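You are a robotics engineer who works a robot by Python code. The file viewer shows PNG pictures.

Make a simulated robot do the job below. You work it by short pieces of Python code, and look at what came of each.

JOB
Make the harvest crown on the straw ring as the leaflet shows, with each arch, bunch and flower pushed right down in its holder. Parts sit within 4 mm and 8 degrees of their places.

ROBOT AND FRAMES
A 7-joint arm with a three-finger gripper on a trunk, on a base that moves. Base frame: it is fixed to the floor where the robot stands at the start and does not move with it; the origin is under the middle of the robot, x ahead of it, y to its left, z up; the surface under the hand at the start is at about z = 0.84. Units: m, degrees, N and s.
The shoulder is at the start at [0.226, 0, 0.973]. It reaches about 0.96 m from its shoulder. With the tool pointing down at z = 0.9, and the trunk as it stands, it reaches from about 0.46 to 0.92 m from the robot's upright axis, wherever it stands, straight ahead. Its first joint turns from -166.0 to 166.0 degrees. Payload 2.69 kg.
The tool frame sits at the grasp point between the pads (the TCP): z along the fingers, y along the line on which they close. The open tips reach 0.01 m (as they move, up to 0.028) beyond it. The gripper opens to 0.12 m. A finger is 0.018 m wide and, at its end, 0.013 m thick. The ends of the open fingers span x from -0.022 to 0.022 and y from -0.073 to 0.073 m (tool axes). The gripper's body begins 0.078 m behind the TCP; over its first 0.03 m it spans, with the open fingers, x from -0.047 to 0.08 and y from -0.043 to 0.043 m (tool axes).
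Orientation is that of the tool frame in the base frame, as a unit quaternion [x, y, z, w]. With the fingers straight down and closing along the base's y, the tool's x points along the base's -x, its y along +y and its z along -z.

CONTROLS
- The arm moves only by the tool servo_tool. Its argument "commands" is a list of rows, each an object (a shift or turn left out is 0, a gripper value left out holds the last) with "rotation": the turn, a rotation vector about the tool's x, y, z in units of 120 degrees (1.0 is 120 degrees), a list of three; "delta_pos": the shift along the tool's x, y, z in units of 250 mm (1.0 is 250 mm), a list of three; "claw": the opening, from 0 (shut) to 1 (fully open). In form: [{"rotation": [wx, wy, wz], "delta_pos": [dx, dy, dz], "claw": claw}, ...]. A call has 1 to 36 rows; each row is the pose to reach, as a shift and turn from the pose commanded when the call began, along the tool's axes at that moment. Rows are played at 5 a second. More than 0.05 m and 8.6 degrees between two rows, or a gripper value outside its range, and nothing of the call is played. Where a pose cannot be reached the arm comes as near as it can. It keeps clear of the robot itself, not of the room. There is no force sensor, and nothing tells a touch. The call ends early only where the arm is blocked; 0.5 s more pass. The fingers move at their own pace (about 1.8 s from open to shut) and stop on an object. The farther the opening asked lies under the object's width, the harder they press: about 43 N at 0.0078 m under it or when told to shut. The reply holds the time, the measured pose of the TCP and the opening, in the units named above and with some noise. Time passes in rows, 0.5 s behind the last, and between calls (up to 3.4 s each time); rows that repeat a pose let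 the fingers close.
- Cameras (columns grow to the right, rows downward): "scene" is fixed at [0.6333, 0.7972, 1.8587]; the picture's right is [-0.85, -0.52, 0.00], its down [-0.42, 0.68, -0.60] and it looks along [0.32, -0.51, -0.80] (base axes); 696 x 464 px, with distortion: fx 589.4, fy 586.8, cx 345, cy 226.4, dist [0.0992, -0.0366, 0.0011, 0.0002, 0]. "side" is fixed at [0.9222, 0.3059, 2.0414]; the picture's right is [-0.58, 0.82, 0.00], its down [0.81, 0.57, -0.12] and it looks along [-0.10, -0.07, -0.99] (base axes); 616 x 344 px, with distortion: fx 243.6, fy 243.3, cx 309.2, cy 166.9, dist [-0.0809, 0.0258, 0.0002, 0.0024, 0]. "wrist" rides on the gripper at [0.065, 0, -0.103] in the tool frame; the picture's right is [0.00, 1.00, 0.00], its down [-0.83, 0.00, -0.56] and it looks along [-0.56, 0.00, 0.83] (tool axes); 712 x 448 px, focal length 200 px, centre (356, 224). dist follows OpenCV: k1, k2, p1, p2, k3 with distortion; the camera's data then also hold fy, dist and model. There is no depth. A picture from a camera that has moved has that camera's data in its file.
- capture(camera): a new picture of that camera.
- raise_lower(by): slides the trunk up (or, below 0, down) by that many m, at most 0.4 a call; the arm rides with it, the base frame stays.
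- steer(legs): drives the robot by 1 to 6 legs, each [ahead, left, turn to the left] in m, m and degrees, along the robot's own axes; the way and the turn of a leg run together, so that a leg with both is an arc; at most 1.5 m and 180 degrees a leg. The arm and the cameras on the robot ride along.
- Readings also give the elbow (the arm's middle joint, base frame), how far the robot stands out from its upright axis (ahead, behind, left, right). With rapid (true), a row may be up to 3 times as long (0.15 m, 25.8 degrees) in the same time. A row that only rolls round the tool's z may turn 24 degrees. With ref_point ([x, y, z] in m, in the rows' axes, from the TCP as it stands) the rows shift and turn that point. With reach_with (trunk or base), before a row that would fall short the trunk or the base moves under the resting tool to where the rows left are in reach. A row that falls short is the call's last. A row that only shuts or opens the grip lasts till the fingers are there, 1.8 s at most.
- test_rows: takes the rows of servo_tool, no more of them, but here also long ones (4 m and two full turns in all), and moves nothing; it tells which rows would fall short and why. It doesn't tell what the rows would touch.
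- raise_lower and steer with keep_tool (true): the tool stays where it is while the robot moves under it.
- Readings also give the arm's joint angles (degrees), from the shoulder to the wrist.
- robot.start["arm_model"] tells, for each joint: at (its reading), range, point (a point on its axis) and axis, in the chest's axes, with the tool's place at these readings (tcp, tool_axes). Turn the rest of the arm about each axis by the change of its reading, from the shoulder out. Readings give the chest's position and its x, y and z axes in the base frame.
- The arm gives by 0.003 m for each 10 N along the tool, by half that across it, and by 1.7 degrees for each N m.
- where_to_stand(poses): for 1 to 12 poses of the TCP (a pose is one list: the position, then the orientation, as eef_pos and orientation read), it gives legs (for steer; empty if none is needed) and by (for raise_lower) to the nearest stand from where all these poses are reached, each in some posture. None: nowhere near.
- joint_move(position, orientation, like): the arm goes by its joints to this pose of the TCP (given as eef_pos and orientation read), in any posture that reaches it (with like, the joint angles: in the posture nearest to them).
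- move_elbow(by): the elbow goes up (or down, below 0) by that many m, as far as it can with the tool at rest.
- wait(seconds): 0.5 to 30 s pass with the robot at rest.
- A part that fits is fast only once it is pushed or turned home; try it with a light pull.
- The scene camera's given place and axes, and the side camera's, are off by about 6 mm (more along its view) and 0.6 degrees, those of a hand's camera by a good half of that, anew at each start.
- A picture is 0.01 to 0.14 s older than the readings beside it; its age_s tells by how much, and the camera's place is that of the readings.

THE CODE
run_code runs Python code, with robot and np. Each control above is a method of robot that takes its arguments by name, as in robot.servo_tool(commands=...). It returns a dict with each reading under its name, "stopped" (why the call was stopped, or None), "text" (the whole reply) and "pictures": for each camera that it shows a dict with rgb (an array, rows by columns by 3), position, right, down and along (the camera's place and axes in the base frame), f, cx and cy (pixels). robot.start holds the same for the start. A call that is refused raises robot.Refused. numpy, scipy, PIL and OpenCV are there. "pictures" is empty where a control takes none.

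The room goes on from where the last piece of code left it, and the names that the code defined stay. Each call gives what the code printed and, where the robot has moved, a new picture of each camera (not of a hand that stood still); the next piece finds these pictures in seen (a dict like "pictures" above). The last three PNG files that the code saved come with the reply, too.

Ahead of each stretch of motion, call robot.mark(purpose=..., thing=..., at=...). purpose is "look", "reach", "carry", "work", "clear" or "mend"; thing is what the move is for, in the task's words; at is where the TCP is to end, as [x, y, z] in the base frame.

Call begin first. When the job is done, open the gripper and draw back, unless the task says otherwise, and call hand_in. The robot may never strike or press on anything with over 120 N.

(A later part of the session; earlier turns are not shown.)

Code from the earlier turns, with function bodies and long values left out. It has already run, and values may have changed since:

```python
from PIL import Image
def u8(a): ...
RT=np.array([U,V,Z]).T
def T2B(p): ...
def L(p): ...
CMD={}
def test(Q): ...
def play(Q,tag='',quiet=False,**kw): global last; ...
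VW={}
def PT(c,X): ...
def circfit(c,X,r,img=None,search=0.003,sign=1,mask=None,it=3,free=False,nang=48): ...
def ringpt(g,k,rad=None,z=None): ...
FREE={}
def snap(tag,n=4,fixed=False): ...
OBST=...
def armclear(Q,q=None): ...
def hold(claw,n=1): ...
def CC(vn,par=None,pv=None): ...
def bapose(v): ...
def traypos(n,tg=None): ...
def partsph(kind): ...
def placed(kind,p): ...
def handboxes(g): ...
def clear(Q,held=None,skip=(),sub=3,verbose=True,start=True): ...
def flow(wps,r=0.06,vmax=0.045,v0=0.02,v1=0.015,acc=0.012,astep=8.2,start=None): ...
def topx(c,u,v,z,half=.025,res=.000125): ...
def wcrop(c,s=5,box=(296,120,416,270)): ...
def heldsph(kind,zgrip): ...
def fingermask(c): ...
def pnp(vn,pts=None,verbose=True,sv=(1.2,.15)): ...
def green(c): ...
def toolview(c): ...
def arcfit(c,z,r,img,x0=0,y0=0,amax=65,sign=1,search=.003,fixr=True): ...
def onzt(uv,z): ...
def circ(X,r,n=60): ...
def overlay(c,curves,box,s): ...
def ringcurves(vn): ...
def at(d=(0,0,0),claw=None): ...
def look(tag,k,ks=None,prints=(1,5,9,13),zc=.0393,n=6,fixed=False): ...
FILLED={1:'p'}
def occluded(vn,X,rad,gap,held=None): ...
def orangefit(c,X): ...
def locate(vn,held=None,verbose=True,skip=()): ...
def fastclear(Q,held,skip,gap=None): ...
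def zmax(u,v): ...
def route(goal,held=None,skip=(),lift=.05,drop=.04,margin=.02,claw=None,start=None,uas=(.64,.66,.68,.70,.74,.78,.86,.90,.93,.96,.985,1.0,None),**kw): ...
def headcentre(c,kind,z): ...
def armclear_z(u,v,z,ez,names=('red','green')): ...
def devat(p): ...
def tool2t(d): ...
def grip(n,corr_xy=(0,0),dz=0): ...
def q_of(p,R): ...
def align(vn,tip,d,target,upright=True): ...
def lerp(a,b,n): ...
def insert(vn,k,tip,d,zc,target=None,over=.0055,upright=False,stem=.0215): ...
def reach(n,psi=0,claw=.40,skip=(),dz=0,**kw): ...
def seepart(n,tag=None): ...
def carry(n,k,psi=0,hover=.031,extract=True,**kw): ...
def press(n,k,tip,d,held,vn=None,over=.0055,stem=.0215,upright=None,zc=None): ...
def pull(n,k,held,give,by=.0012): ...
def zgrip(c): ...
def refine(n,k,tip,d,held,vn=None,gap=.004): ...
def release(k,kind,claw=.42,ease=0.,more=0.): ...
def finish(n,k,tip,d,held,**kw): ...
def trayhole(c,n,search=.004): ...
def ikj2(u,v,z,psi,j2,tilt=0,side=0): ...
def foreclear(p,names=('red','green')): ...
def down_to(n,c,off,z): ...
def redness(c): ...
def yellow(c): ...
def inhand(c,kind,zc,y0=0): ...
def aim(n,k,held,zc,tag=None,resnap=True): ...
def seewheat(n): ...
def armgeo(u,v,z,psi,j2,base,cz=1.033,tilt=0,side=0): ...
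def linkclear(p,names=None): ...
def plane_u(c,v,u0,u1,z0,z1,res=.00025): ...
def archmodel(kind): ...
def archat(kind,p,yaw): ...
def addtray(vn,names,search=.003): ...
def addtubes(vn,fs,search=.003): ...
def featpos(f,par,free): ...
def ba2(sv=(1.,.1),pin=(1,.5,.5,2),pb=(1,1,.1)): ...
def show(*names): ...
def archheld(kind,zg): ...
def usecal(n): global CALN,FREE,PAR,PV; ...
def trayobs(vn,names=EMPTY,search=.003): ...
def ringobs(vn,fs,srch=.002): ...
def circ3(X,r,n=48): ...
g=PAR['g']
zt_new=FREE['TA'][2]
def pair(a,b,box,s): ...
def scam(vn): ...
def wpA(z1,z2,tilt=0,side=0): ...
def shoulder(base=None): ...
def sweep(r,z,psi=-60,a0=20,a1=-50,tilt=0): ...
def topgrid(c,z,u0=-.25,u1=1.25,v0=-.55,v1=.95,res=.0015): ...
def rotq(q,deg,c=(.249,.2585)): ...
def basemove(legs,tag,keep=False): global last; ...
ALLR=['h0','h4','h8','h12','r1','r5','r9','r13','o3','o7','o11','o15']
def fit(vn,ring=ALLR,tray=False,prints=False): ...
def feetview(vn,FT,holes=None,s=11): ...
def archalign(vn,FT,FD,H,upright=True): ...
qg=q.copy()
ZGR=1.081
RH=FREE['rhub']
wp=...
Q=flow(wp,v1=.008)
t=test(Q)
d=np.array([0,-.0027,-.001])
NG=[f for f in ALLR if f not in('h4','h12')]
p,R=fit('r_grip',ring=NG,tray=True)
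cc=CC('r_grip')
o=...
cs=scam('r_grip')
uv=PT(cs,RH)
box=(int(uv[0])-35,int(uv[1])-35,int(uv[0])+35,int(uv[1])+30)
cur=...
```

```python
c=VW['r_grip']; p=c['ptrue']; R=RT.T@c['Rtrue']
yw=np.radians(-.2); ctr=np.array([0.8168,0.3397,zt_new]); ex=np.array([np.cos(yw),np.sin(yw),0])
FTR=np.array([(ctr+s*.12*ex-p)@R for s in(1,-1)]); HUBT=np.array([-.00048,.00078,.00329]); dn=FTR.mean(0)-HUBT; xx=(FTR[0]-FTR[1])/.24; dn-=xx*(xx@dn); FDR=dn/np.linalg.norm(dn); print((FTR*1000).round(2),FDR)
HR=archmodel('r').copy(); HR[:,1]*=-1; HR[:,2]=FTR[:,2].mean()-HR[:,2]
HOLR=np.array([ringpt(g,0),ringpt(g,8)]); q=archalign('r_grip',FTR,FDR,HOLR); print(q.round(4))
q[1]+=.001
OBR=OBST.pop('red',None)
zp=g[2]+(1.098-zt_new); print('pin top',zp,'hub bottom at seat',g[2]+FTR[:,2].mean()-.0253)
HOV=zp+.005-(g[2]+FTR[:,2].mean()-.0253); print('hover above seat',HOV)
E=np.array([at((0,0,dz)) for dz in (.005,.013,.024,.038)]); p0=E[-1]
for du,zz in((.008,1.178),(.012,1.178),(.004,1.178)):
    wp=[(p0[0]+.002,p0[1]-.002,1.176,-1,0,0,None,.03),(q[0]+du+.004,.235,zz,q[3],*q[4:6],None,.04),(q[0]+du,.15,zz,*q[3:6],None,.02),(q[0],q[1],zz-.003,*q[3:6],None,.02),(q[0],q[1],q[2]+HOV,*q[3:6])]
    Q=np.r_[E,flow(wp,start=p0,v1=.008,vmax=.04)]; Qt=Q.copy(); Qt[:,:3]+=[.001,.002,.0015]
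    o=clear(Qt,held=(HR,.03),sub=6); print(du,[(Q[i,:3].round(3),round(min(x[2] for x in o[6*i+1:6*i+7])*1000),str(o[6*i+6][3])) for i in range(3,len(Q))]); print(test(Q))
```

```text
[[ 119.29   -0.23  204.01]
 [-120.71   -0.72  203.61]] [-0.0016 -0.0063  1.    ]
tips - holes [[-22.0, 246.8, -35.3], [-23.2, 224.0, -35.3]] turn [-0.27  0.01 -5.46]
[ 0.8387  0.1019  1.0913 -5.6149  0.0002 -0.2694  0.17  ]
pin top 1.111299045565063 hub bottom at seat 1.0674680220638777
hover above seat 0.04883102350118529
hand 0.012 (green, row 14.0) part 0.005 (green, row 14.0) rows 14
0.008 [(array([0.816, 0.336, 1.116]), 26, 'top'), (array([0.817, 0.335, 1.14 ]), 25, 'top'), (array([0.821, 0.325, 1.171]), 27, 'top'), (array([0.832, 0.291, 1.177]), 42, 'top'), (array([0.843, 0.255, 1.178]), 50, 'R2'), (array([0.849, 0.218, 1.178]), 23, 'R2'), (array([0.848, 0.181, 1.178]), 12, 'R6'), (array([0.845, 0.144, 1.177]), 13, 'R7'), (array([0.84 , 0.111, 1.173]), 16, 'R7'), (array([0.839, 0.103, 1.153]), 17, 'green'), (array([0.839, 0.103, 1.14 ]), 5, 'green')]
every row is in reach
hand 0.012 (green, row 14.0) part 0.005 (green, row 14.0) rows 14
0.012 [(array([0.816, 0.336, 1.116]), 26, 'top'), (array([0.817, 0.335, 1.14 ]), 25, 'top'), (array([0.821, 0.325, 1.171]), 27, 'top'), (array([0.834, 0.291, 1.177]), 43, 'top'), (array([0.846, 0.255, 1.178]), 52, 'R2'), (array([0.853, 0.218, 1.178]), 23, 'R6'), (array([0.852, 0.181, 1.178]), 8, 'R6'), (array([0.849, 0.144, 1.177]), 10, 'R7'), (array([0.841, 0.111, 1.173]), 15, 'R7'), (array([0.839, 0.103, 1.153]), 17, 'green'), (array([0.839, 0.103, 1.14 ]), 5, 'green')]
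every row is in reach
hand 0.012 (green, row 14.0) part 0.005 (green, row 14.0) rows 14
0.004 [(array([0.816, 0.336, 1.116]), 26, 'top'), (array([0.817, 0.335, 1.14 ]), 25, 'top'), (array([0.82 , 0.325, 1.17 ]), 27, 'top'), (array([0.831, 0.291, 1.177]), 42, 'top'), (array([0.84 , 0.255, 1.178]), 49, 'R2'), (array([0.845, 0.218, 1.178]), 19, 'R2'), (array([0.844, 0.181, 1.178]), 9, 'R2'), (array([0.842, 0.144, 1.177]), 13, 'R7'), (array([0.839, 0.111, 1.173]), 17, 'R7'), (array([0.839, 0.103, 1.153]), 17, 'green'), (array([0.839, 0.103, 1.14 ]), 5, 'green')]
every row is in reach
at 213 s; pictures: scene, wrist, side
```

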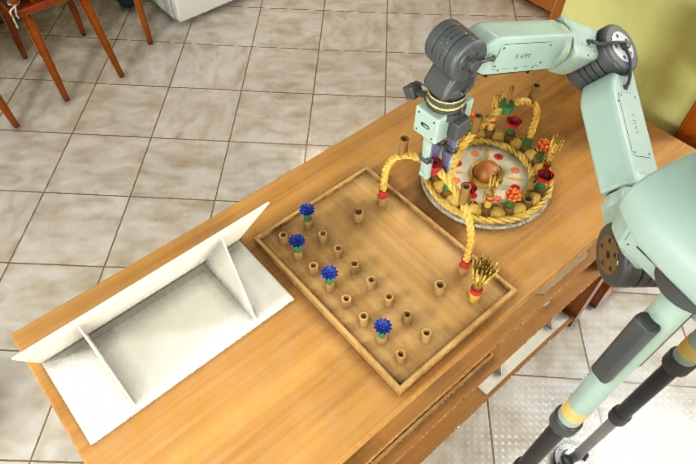

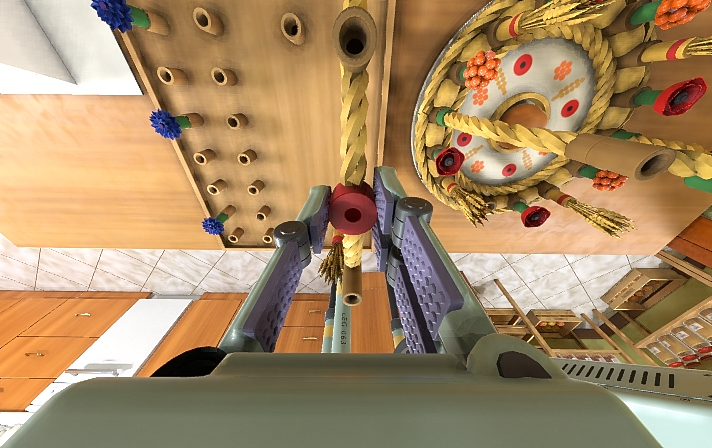

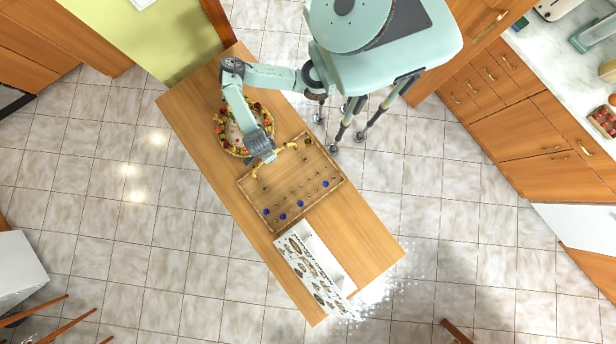

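```python
du,zz=.0078,1.179
wp=[(p0[0]+.002,p0[1]-.002,1.176,-1,0,0,None,.03),(q[0]+du+.004,.235,zz,q[3],*q[4:6],None,.04),(q[0]+du,.15,zz,*q[3:6],None,.02),(q[0],q[1],zz-.003,*q[3:6],None,.02),(q[0],q[1],q[2]+HOV+.001,*q[3:6])]
Q=np.r_[E,flow(wp,start=p0,v1=.008,vmax=.036)]; t=test(Q); print(t)
if 'fall short' not in t:
    robot.mark(purpose='carry',thing='red arch',at=L(T2B(q[:3])))
    play(Q,'r_over'); c=snap('r_over',10,fixed=True); p,R=fit('r_over',ring=NG); q=archalign('r_over',FTR,FDR,HOLR); print((q-hold(0)[0]).round(4))
    Image.fromarray(feetview('r_over',FTR,HOLR)).save('a.png')
    Image.fromarray(u8(c['rgb'])).resize((1424,896),Image.LANCZOS).save('b.png')
    a=VW['r_grip']; b=c
    Image.fromarray(np.hstack([pair(a,b,(315,0,390,160),5),pair(a,b,(315,155,390,315),5)])).save('c.png')
```

```text
every row is in reach
r_over t 216.3 n 14 uvz [0.8405 0.1047 1.1435] err [1.8 1.8 2.4] ang [-5.3  0.1 -0.2] gap 0.0285 q [60.1, 118.4, -57.9, 99.9, -53.7, 112.5, 46.3] el [ 0.58 -0.09  1.22] cz 1.0362
snap r_over tcp [0.8412 0.106  1.1427] dev [2.51 3.1  1.53] [0.13 0.09 0.28]
r_over  Xh0 Xh8 r1(0.6,2.4) r5(0.6,2.2) Xr9 r13(0.8,2.4) o3(0.6,2.3) Xo7 o11(1.0,2.2) Xo15
r_over  Xh0 Xh8 r1(-0.0,0.0) r5(0.0,-0.0) Xr9 r13(-0.1,0.1) o3(0.0,0.1) Xo7 o11(0.1,-0.1) Xo15
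pnp r_over 5 rms 0.04 pv [ 1.35  0.37 -0.16 -0.04  0.09  0.15] tcp [0.8408 0.1045 1.143 ] dev [2.09 1.59 1.91] [-0.02  0.14  0.21]
tips - holes [[0.1, -0.1, 27.8], [-0.0, -0.7, 28.7]] turn [-0.07 -0.22 -0.14]
[-0.0009  0.0007 -0.0503 -0.1397 -0.2292 -0.0524  0.17  ]
at 216 s; pictures: scene, wrist, side, a.png, b.png, c.png
```

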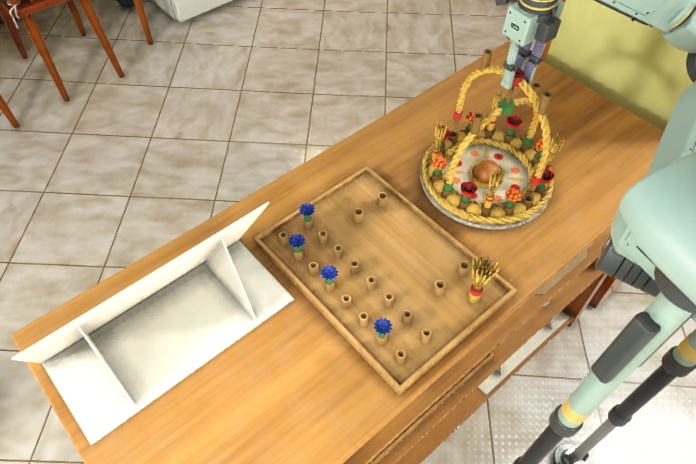

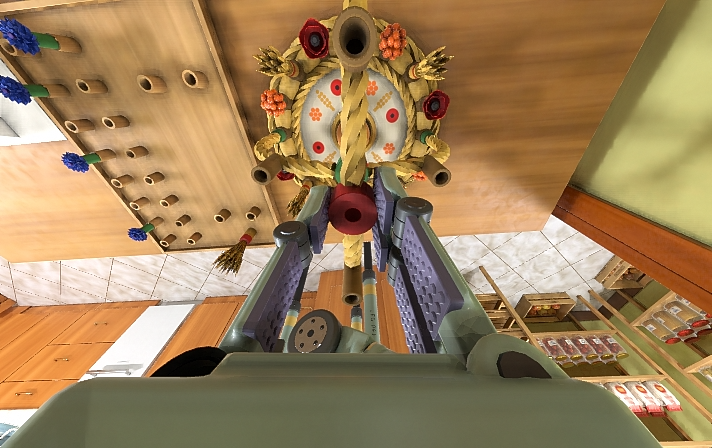

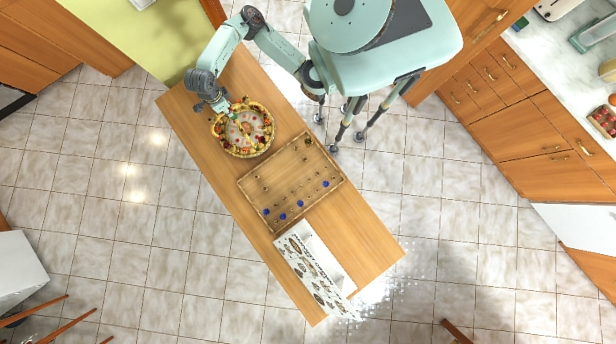

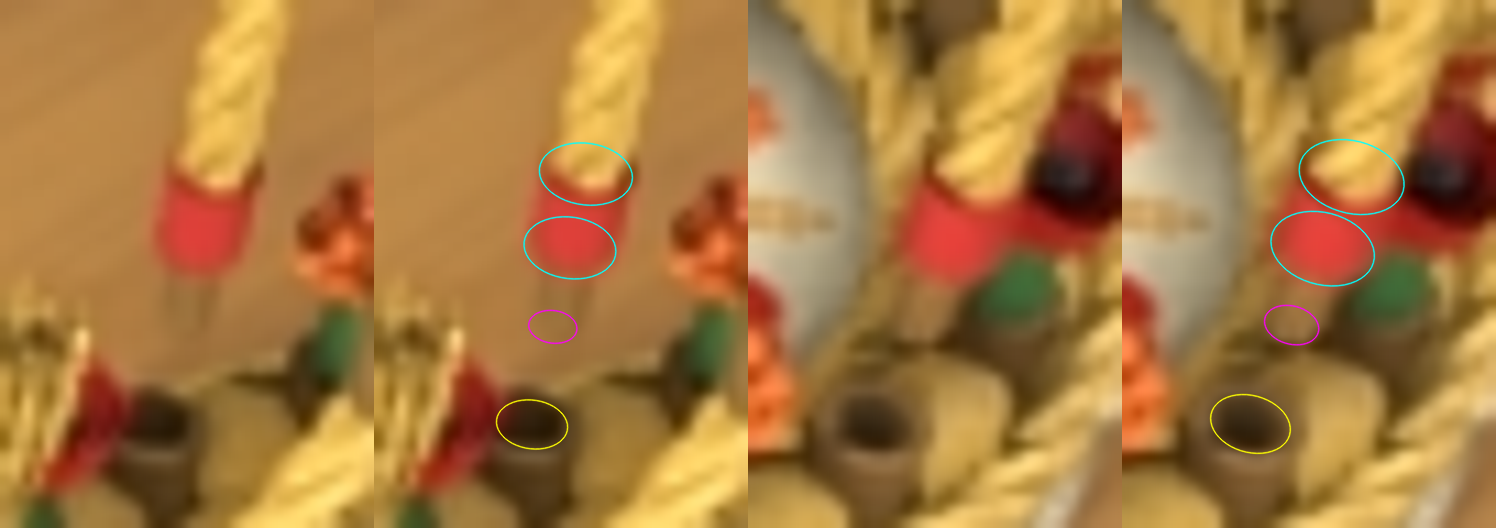

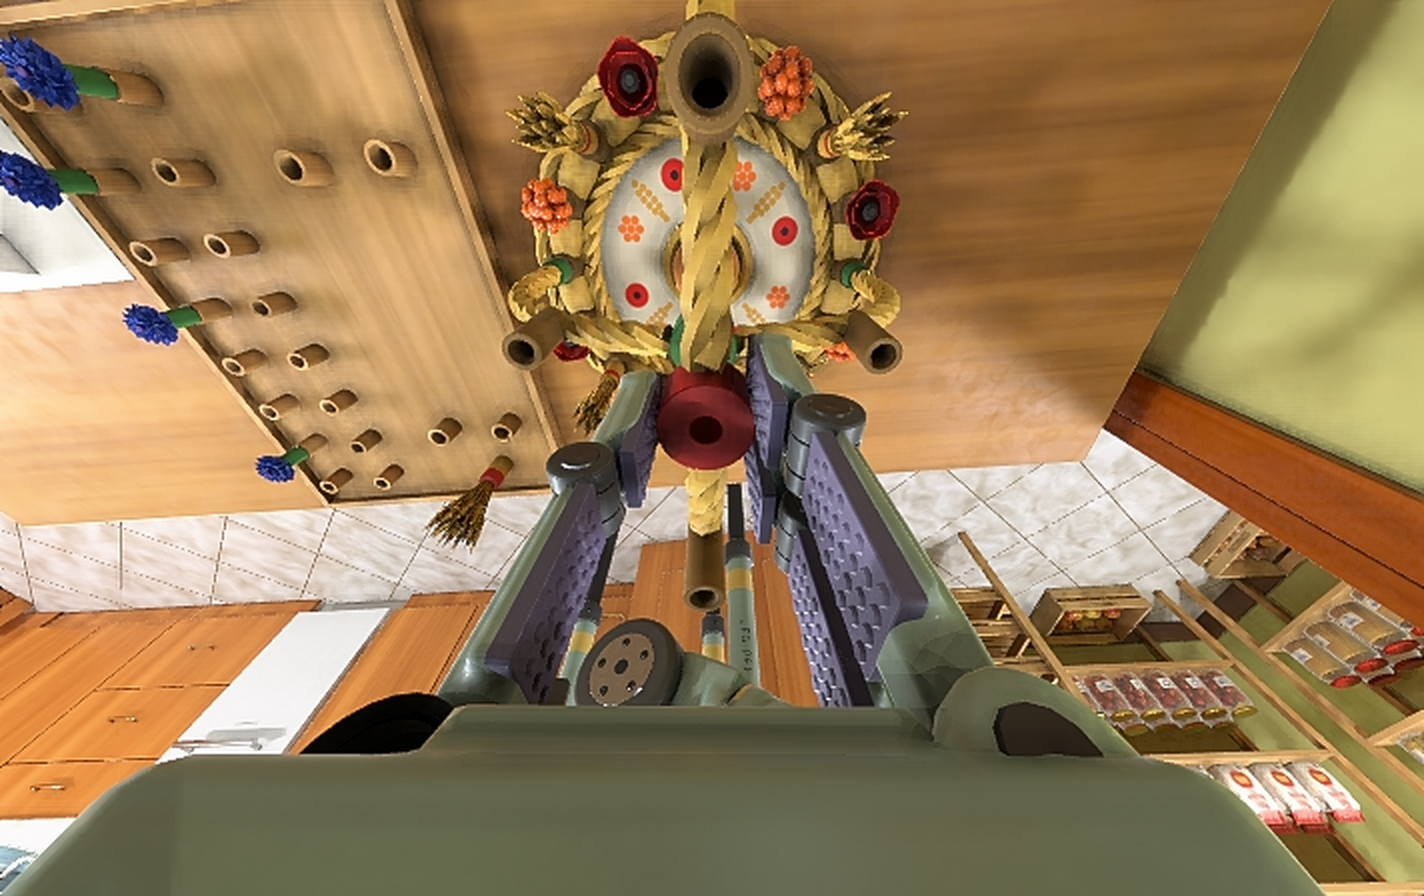

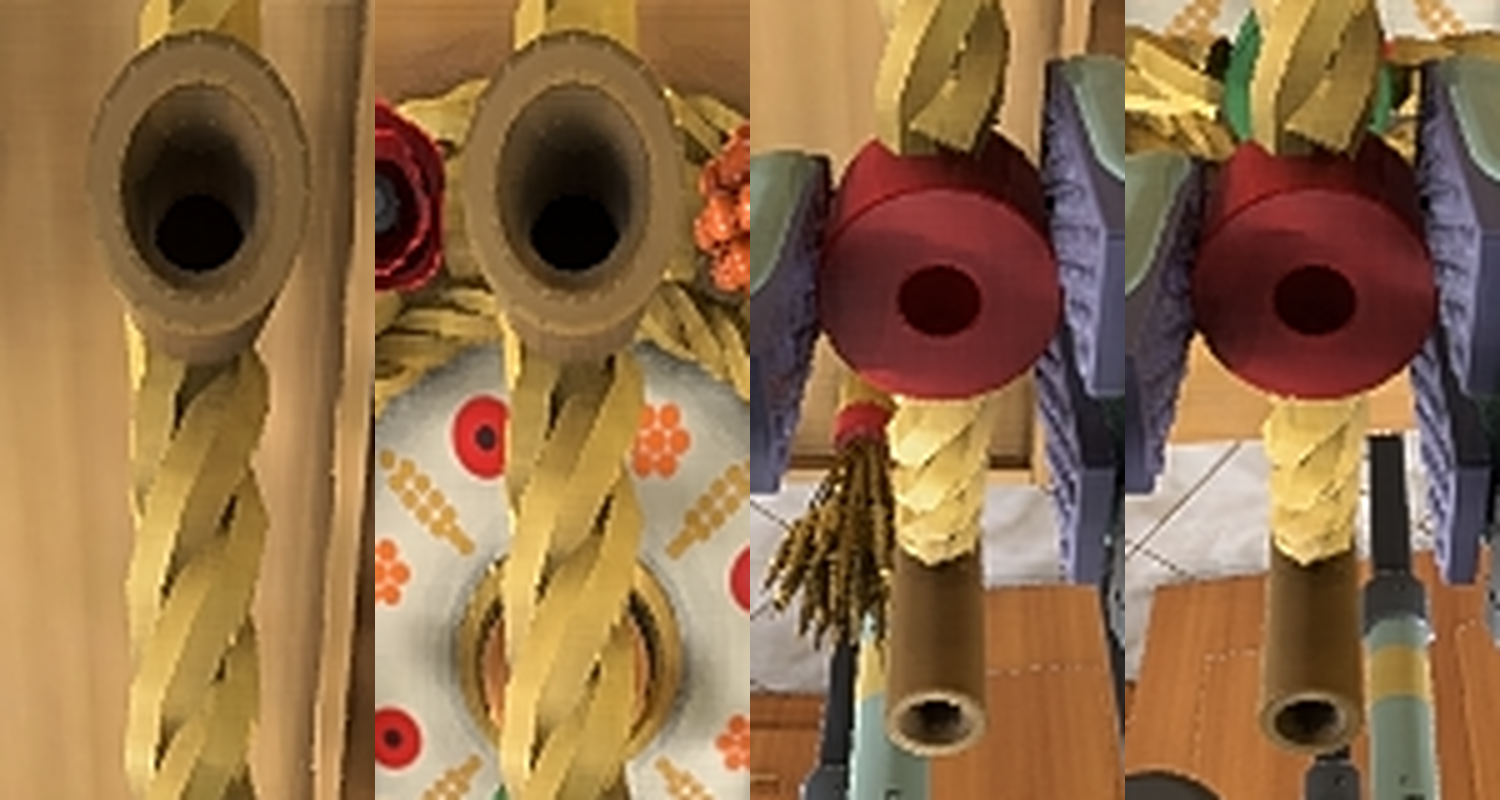

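```python
def tubefit(vn,X,search=.003):
    cc=CC(vn); o=circfit(cc,X,.0058,free=True,search=search); return o
a=np.radians(g[4]+90); eg=np.array([np.cos(a),np.sin(a),0]); er=np.array([eg[1],-eg[0],0]); G0=np.array([g[0],g[1],0])
ZTG=1.063-zt_new+g[2]; ZTR=1.0784-zt_new+g[2]
TUBE={'GL':G0+.078*eg+[0,0,ZTG],'GR':G0-.078*eg+[0,0,ZTG],'RF':G0+.078*er+[0,0,ZTR],'RN':G0-.078*er+[0,0,ZTR]}
def ecirc(cc,X,r,img=None,search=.0015,sign=None):
    return circfit(cc,X,r,img=img,free=True,search=search,sign=1 if sign is None else sign)
cc=CC('r_over'); c=VW['r_over']; p=c['ptrue']; R=RT.T@c['Rtrue']; ims=[]; T={}
for k in('GL','GR'):
    o=tubefit('r_over',TUBE[k]); print(k,((o['X']-TUBE[k])*1000).round(2),round(o['r']*1000,2),round(o['rms']*1000,2),o['n']); T[k]=o['X']
    uv=PT(cc,TUBE[k]); box=(int(uv[0])-22,int(uv[1])-26,int(uv[0])+22,int(uv[1])+18)
    ims+=[overlay(cc,[],box,10),overlay(cc,[(PT(cc,circ3(TUBE[k],r_)),(0,255,255)) for r_ in(.0059,.0083)],box,10)]
Image.fromarray(np.hstack(ims)).save('a.png')
mid=(T['GL']+T['GR'])/2; print('mid',((mid-G0)[:2]*1000).round(2),'span',np.linalg.norm(T['GL']-T['GR']))
hb=p+R@(HUBT+FDR*.022); print('hub hole bottom',((hb-G0)*1000).round(2))
cs=scam('r_over'); uv=PT(cs,np.r_[g[:2],1.1]); box=(int(uv[0])-30,int(uv[1])-35,int(uv[0])+30,int(uv[1])+30)
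cur=[(PT(cs,circ3(hb,.015)),(255,255,0)),(PT(cs,circ3(np.r_[g[:2],1.0675],.015)),(0,255,255)),(PT(cs,circ3(np.r_[g[:2],1.0675],.004)),(0,255,255)),(PT(cs,circ3(np.r_[g[:2],zp-.004],.004)),(255,0,255))]
Image.fromarray(np.hstack([overlay(cs,[],box,12),overlay(cs,cur,box,12)])).save('b.png')
```

```text
GL [0.59 0.95 0.  ] 5.6 0.1 48
GR [0.51 1.1  0.  ] 5.68 0.1 48
mid [0.55 1.02] span 0.15586364187556356
hub hole bottom [   0.7    -0.65 1117.75]
at 216 s; pictures: a.png, b.png
```

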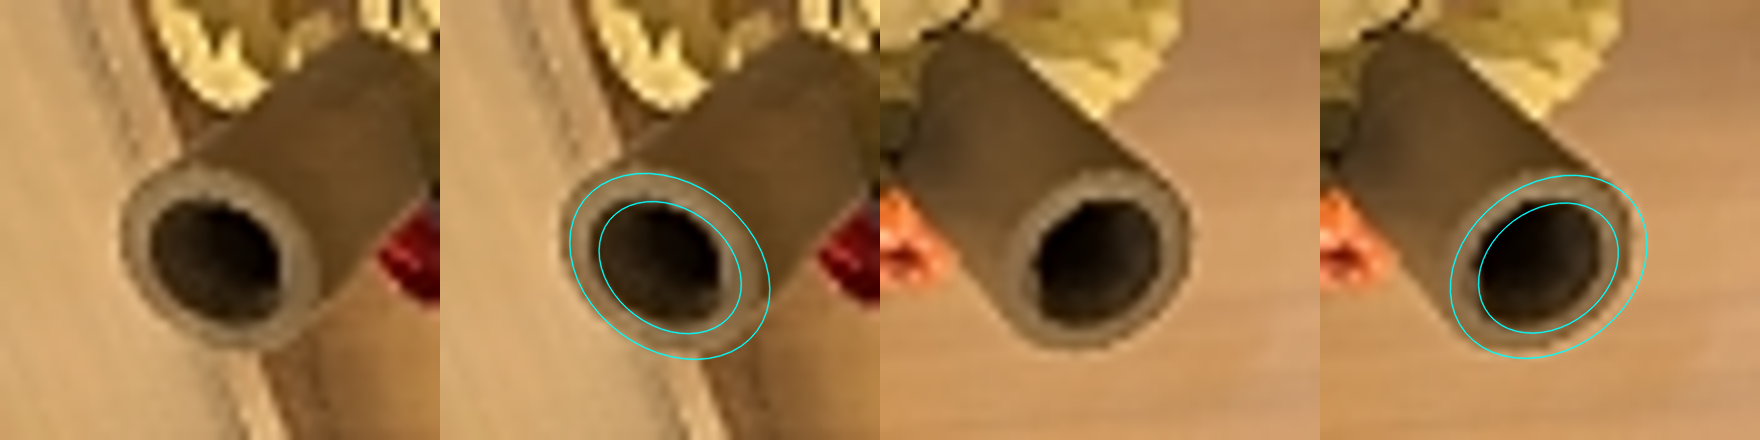

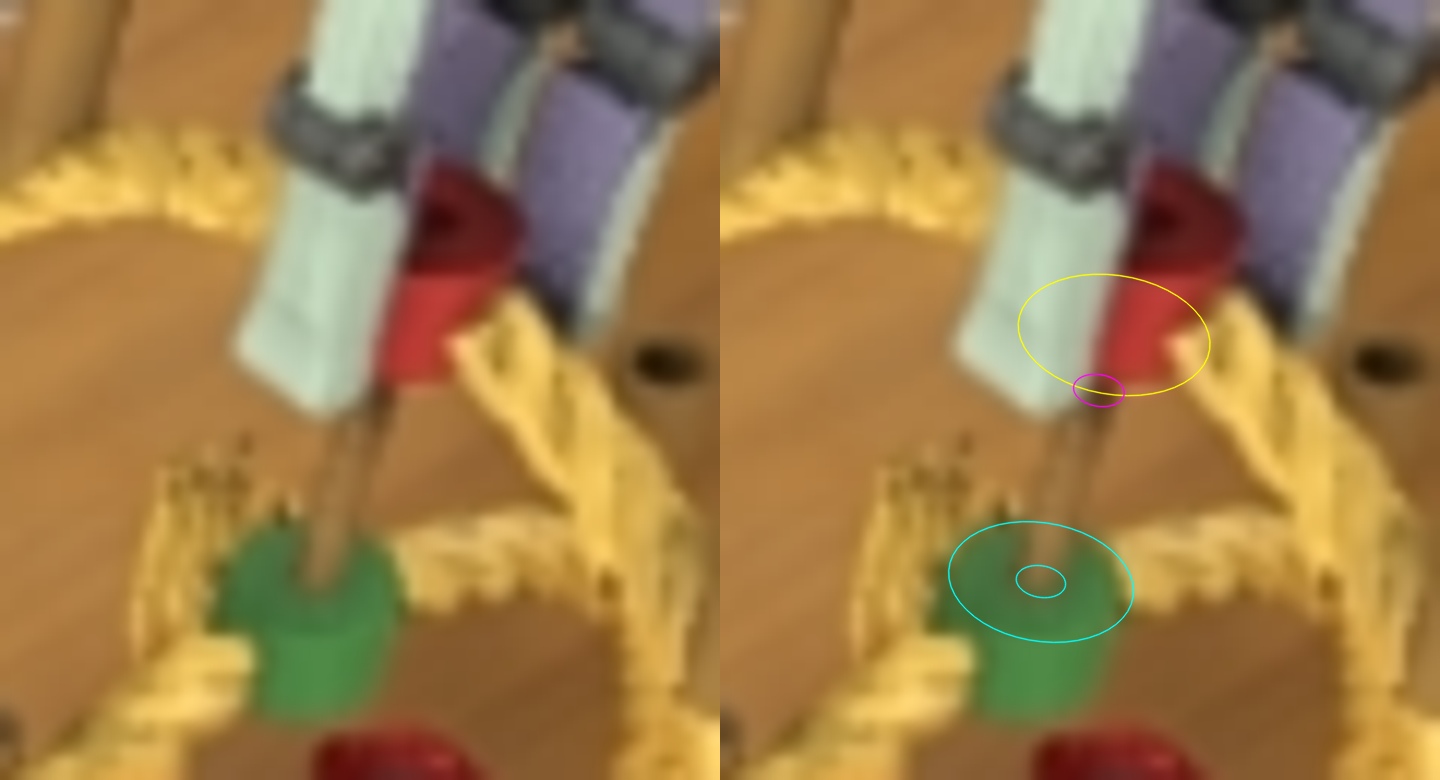

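```python
cur_=hold(CMD['claw'])[0]; qr=q.copy(); qr[0]+=.0005; qr[1]+=.0009; qr[3:6]=(q[3:6]+cur_[3:6])/2
rows=[]
for dz in(.047,.042,.036): r_=qr.copy(); r_[2]+=dz; rows.append(r_)
robot.mark(purpose='work',thing='red arch',at=L(T2B(qr[:3])))
play(np.array(rows),'r_in1'); c=snap('r_in1',8,fixed=True); p,R=fit('r_in1',ring=NG); q=archalign('r_in1',FTR,FDR,HOLR); print((q-hold(0)[0]).round(4))
for k in('GL','GR'):
    o=tubefit('r_in1',TUBE[k]); print(k,((o['X']-TUBE[k])*1000).round(2),round(o['r']*1000,2),round(o['rms']*1000,2),o['n'])
hb=p+R@(HUBT+FDR*.022); print('hub hole bottom',((hb-G0)*1000).round(2))
Image.fromarray(feetview('r_in1',FTR,HOLR)).save('a.png')
a=VW['r_over']; b=c
Image.fromarray(np.hstack([pair(a,b,(315,0,390,160),5),pair(a,b,(315,155,390,315),5)])).save('c.png')
```

```text
r_in1 t 217.3 n 3 uvz [0.8393 0.1053 1.1288] err [1.  0.8 1.9] ang [-5.4  0.1 -0.2] gap 0.0285 q [60.7, 117.2, -58.6, 102.4, -54.3, 111.0, 47.0] el [ 0.57 -0.09  1.22] cz 1.0362
snap r_in1 tcp [0.8396 0.105  1.127 ] dev [1.29 0.51 0.09] [0.13 0.28 0.3 ]
r_in1  Xh0 Xh8 r1(-0.4,0.5) r5(-0.3,0.3) Xr9 r13(-0.2,0.6) o3(-0.4,0.5) Xo7 o11(-0.1,0.4) o15(-0.5,0.4)
r_in1  Xh0 Xh8 r1(0.0,0.1) r5(0.1,-0.0) Xr9 r13(0.1,0.0) o3(-0.0,0.1) Xo7 o11(0.1,-0.1) o15(-0.2,-0.1)
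pnp r_in1 6 rms 0.06 pv [ 0.18 -0.02 -0.61  0.01  0.01  0.06] tcp [0.8399 0.1047 1.1274] dev [1.64 0.28 0.57] [0.09 0.28 0.25]
tips - holes [[-0.9, 0.4, 12.1], [-1.0, -0.1, 13.2]] turn [-0.15 -0.25 -0.12]
[-0.      0.0004 -0.0347 -0.1162 -0.2679 -0.1233  0.17  ]
GL [0.5  0.04 0.  ] 5.68 0.08 48
GR [0.57 0.57 0.  ] 5.64 0.1 48
hub hole bottom [  -0.16   -0.34 1102.15]
at 217 s; pictures: scene, wrist, side, a.png, c.png
```

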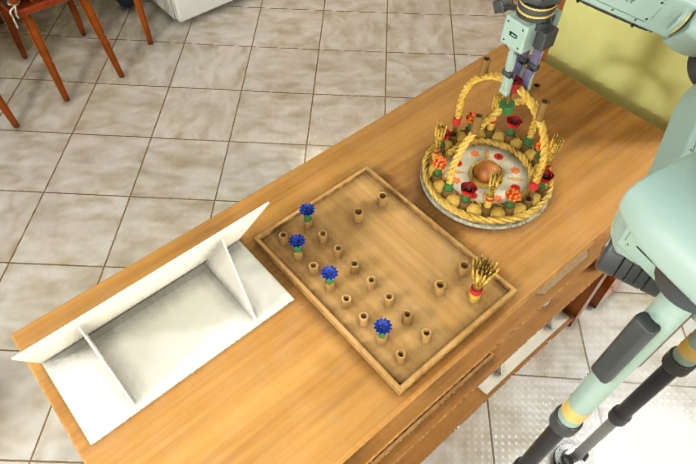

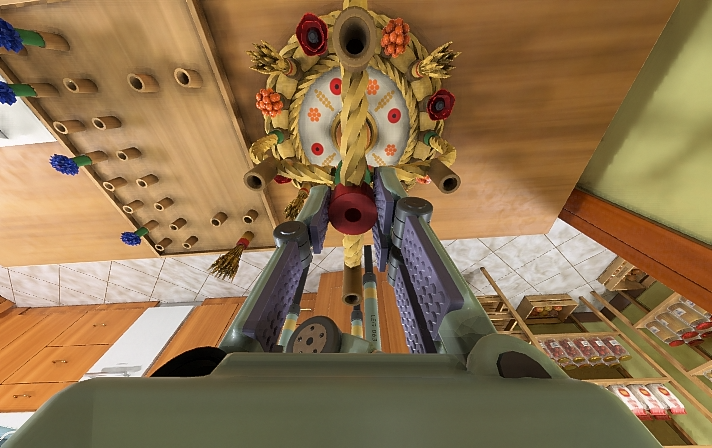

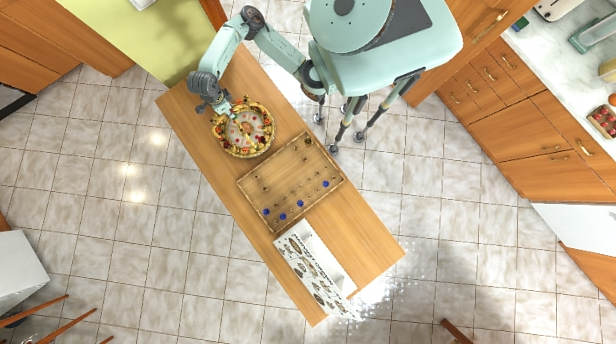

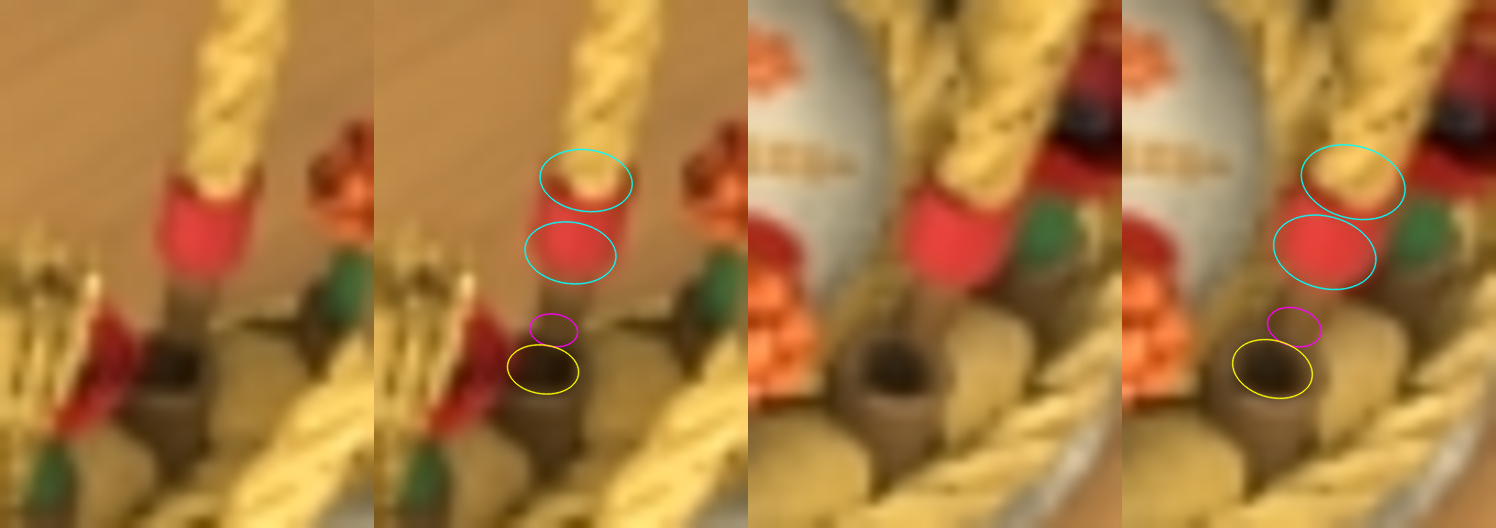

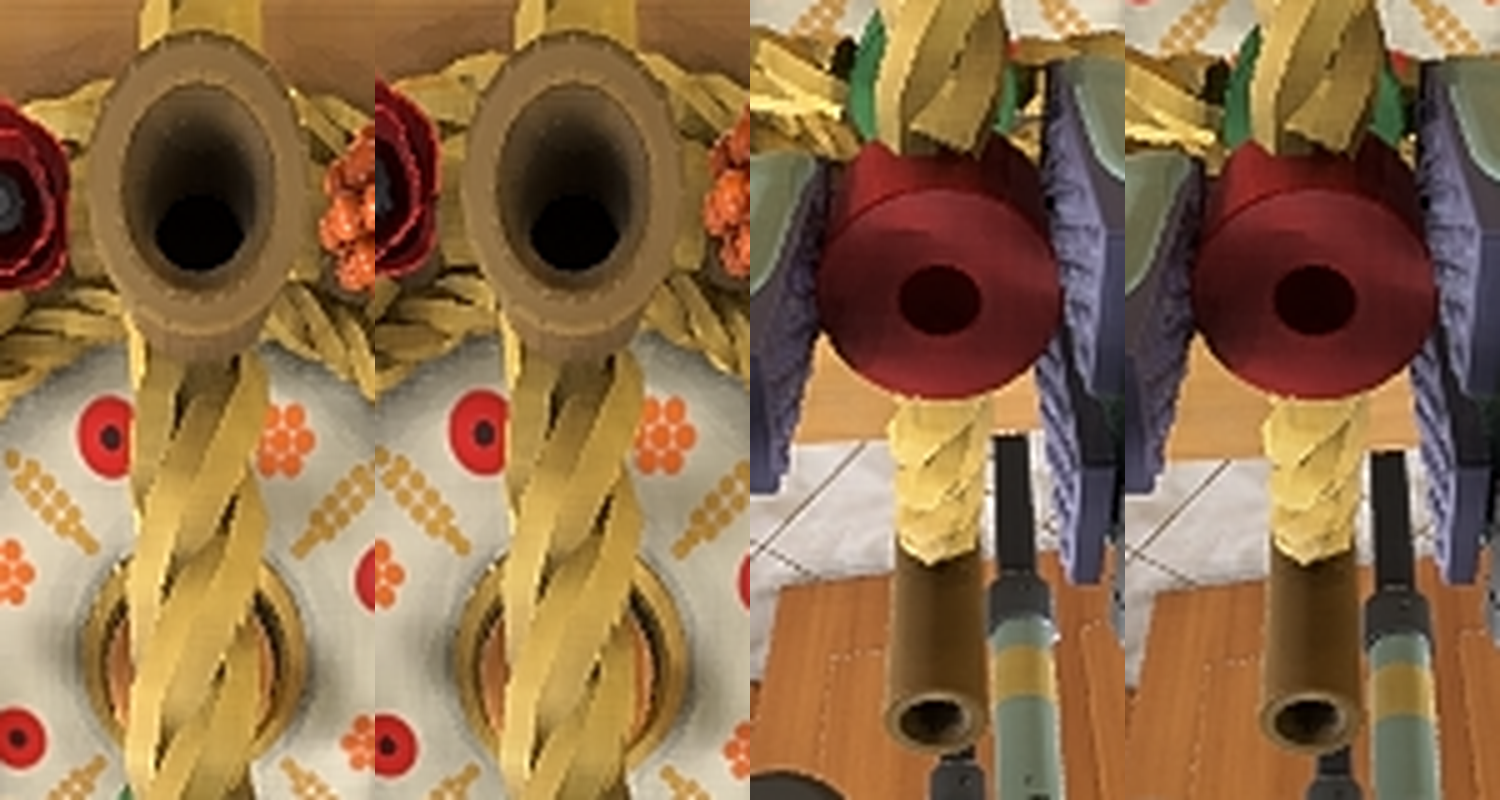

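```python
qr=q.copy(); qr[0]+=.0003; qr[1]+=.0002
rows=[]
for dz in(.027,.021,.0165): r_=qr.copy(); r_[2]+=dz; rows.append(r_)
play(np.array(rows),'r_in2'); c=snap('r_in2',6,fixed=True); p,R=fit('r_in2',ring=NG); q=archalign('r_in2',FTR,FDR,HOLR); print((q-hold(0)[0]).round(4))
Image.fromarray(feetview('r_in2',FTR,HOLR)).save('a.png')
a=VW['r_over']; b=c
Image.fromarray(np.hstack([pair(a,b,(315,0,390,160),5),pair(a,b,(315,155,390,315),5)])).save('c.png')
```

```text
r_in2 t 218.3 n 3 uvz [0.8393 0.1064 1.1107] err [0.7 1.3 2. ] ang [-5.5 -0.4 -0.6] gap 0.0285 q [61.3, 116.1, -59.4, 105.2, -55.5, 109.2, 47.8] el [ 0.57 -0.1   1.21] cz 1.0362
snap r_in2 tcp [0.8396 0.1071 1.1105] dev [1.04 1.98 1.83] [-0.05  0.09  0.32]
r_in2  Xh0 Xh8 r1(0.1,1.0) r5(0.2,1.0) Xr9 r13(0.0,1.0) o3(0.2,1.0) Xo7 o11(0.1,1.0) o15(0.1,1.1)
r_in2  Xh0 Xh8 r1(-0.0,0.0) r5(0.0,-0.0) Xr9 r13(-0.1,-0.0) o3(0.1,-0.0) Xo7 o11(0.0,-0.1) o15(0.0,0.1)
pnp r_in2 6 rms 0.03 pv [ 0.72  0.1  -0.16  0.    0.05  0.01] tcp [0.8395 0.1062 1.1107] dev [0.97 1.18 2.03] [-0.1   0.09  0.34]
tips - holes [[0.4, 0.5, -3.6], [0.3, 0.2, -4.5]] turn [ 0.18  0.19 -0.08]
[ 0.0004 -0.0011 -0.018  -0.0842  0.2071  0.1644  0.17  ]
at 218 s; pictures: scene, wrist, side, a.png, c.png
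```

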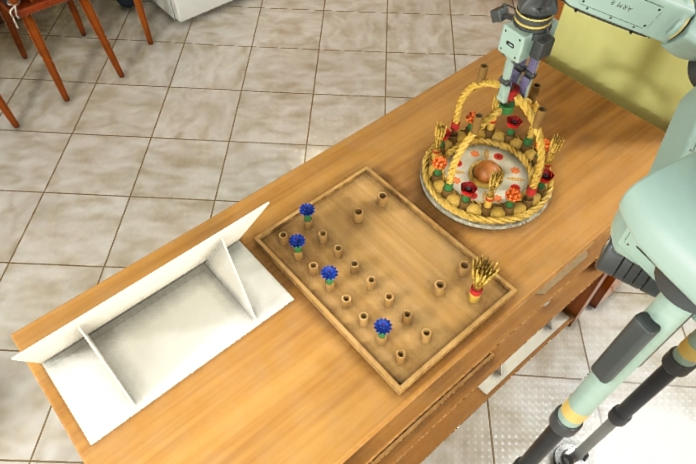

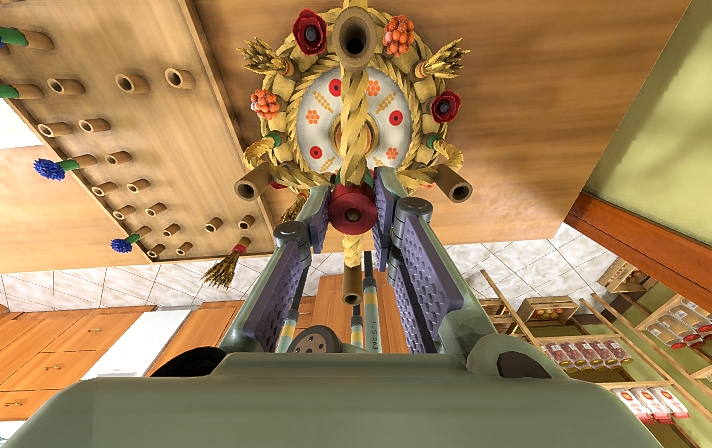

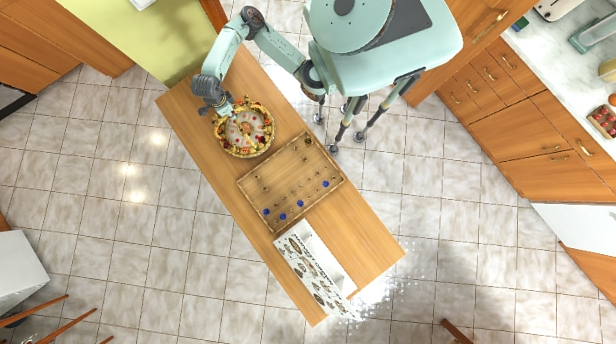

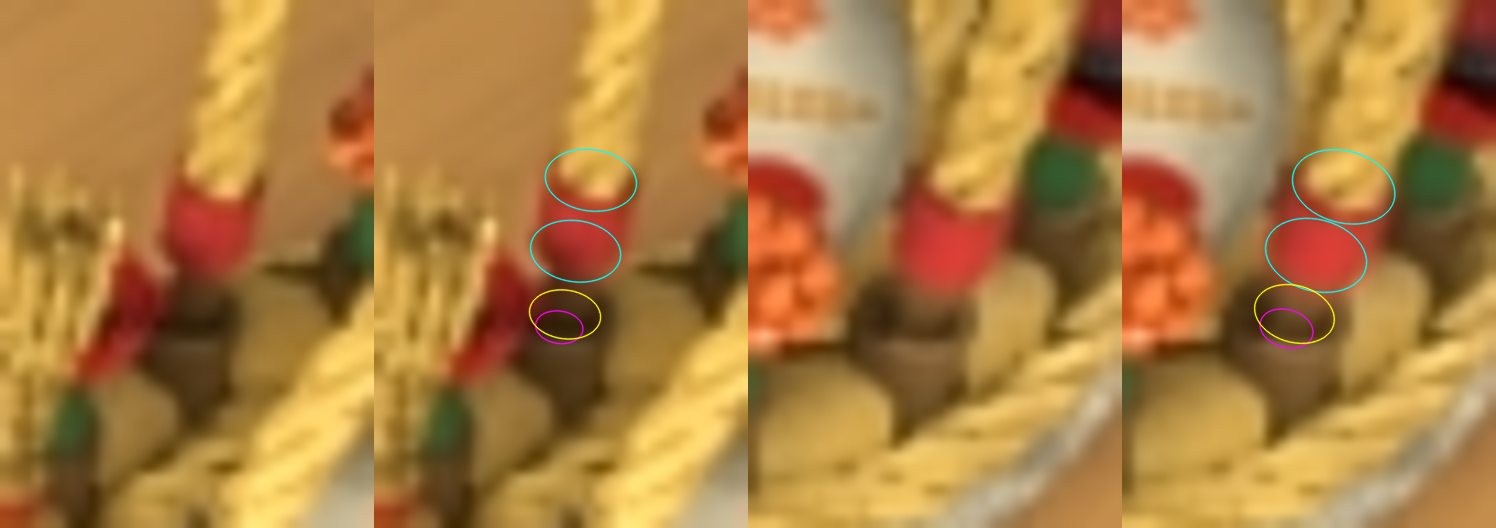

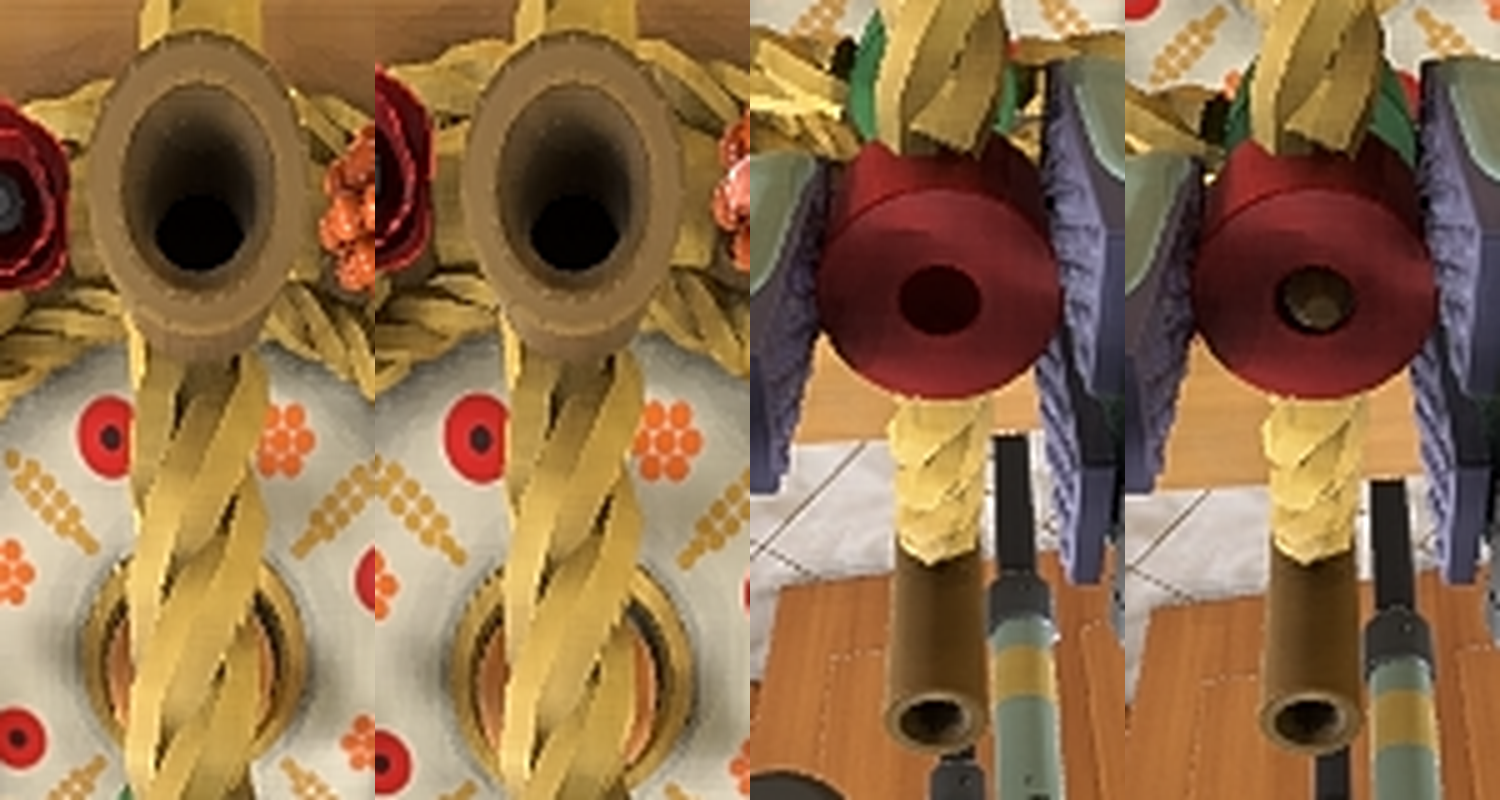

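```python
qr=(q+hold(CMD['claw'])[0])/2; qr[2]=q[2]; qr[6]=.17
rows=[]
for dz in(.011,.004,-.002,-.0062,-.0062): r_=qr.copy(); r_[2]+=dz; rows.append(r_)
play(np.array(rows),'r_in'); c=snap('r_in',8,fixed=True); p,R=fit('r_in',ring=NG); archalign('r_in',FTR,FDR,HOLR)
Image.fromarray(feetview('r_in',FTR,HOLR)).save('a.png')
a=VW['r_over']; b=c
Image.fromarray(np.hstack([pair(a,b,(315,0,390,160),5),pair(a,b,(315,155,390,315),5)])).save('c.png')
```

```text
r_in t 219.3 n 5 uvz [0.839  0.1052 1.0933] err [0.3 0.7 8.8] ang [-5.3 -0.6 -0.2] gap 0.0285 q [61.9, 114.5, -60.5, 107.7, -56.7, 107.4, 48.1] el [ 0.57 -0.1   1.2 ] cz 1.0361
snap r_in tcp [0.8391 0.1042 1.0927] dev [ 0.34 -0.34  8.12] [ 0.2  -0.27  0.59]
r_in  Xh0 Xh8 r1(0.3,-0.4) r5(0.2,-0.6) Xr9 r13(0.4,-0.3) o3(0.2,-0.4) Xo7 o11(0.5,-0.5) o15(0.2,-0.2)
r_in  Xh0 Xh8 r1(0.0,-0.0) r5(-0.0,-0.0) Xr9 r13(-0.0,-0.0) o3(0.0,0.0) Xo7 o11(0.1,-0.1) o15(-0.1,0.1)
pnp r_in 6 rms 0.04 pv [-0.19  0.39 -0.26 -0.02 -0.06  0.06] tcp [0.8389 0.1045 1.0931] dev [ 0.16 -0.01  8.56] [ 0.22 -0.25  0.5 ]
tips - holes [[0.8, 0.7, -20.8], [0.7, -0.2, -22.5]] turn [-0.22  0.44 -0.2 ]
at 219 s; pictures: scene, wrist, side, a.png, c.png
```

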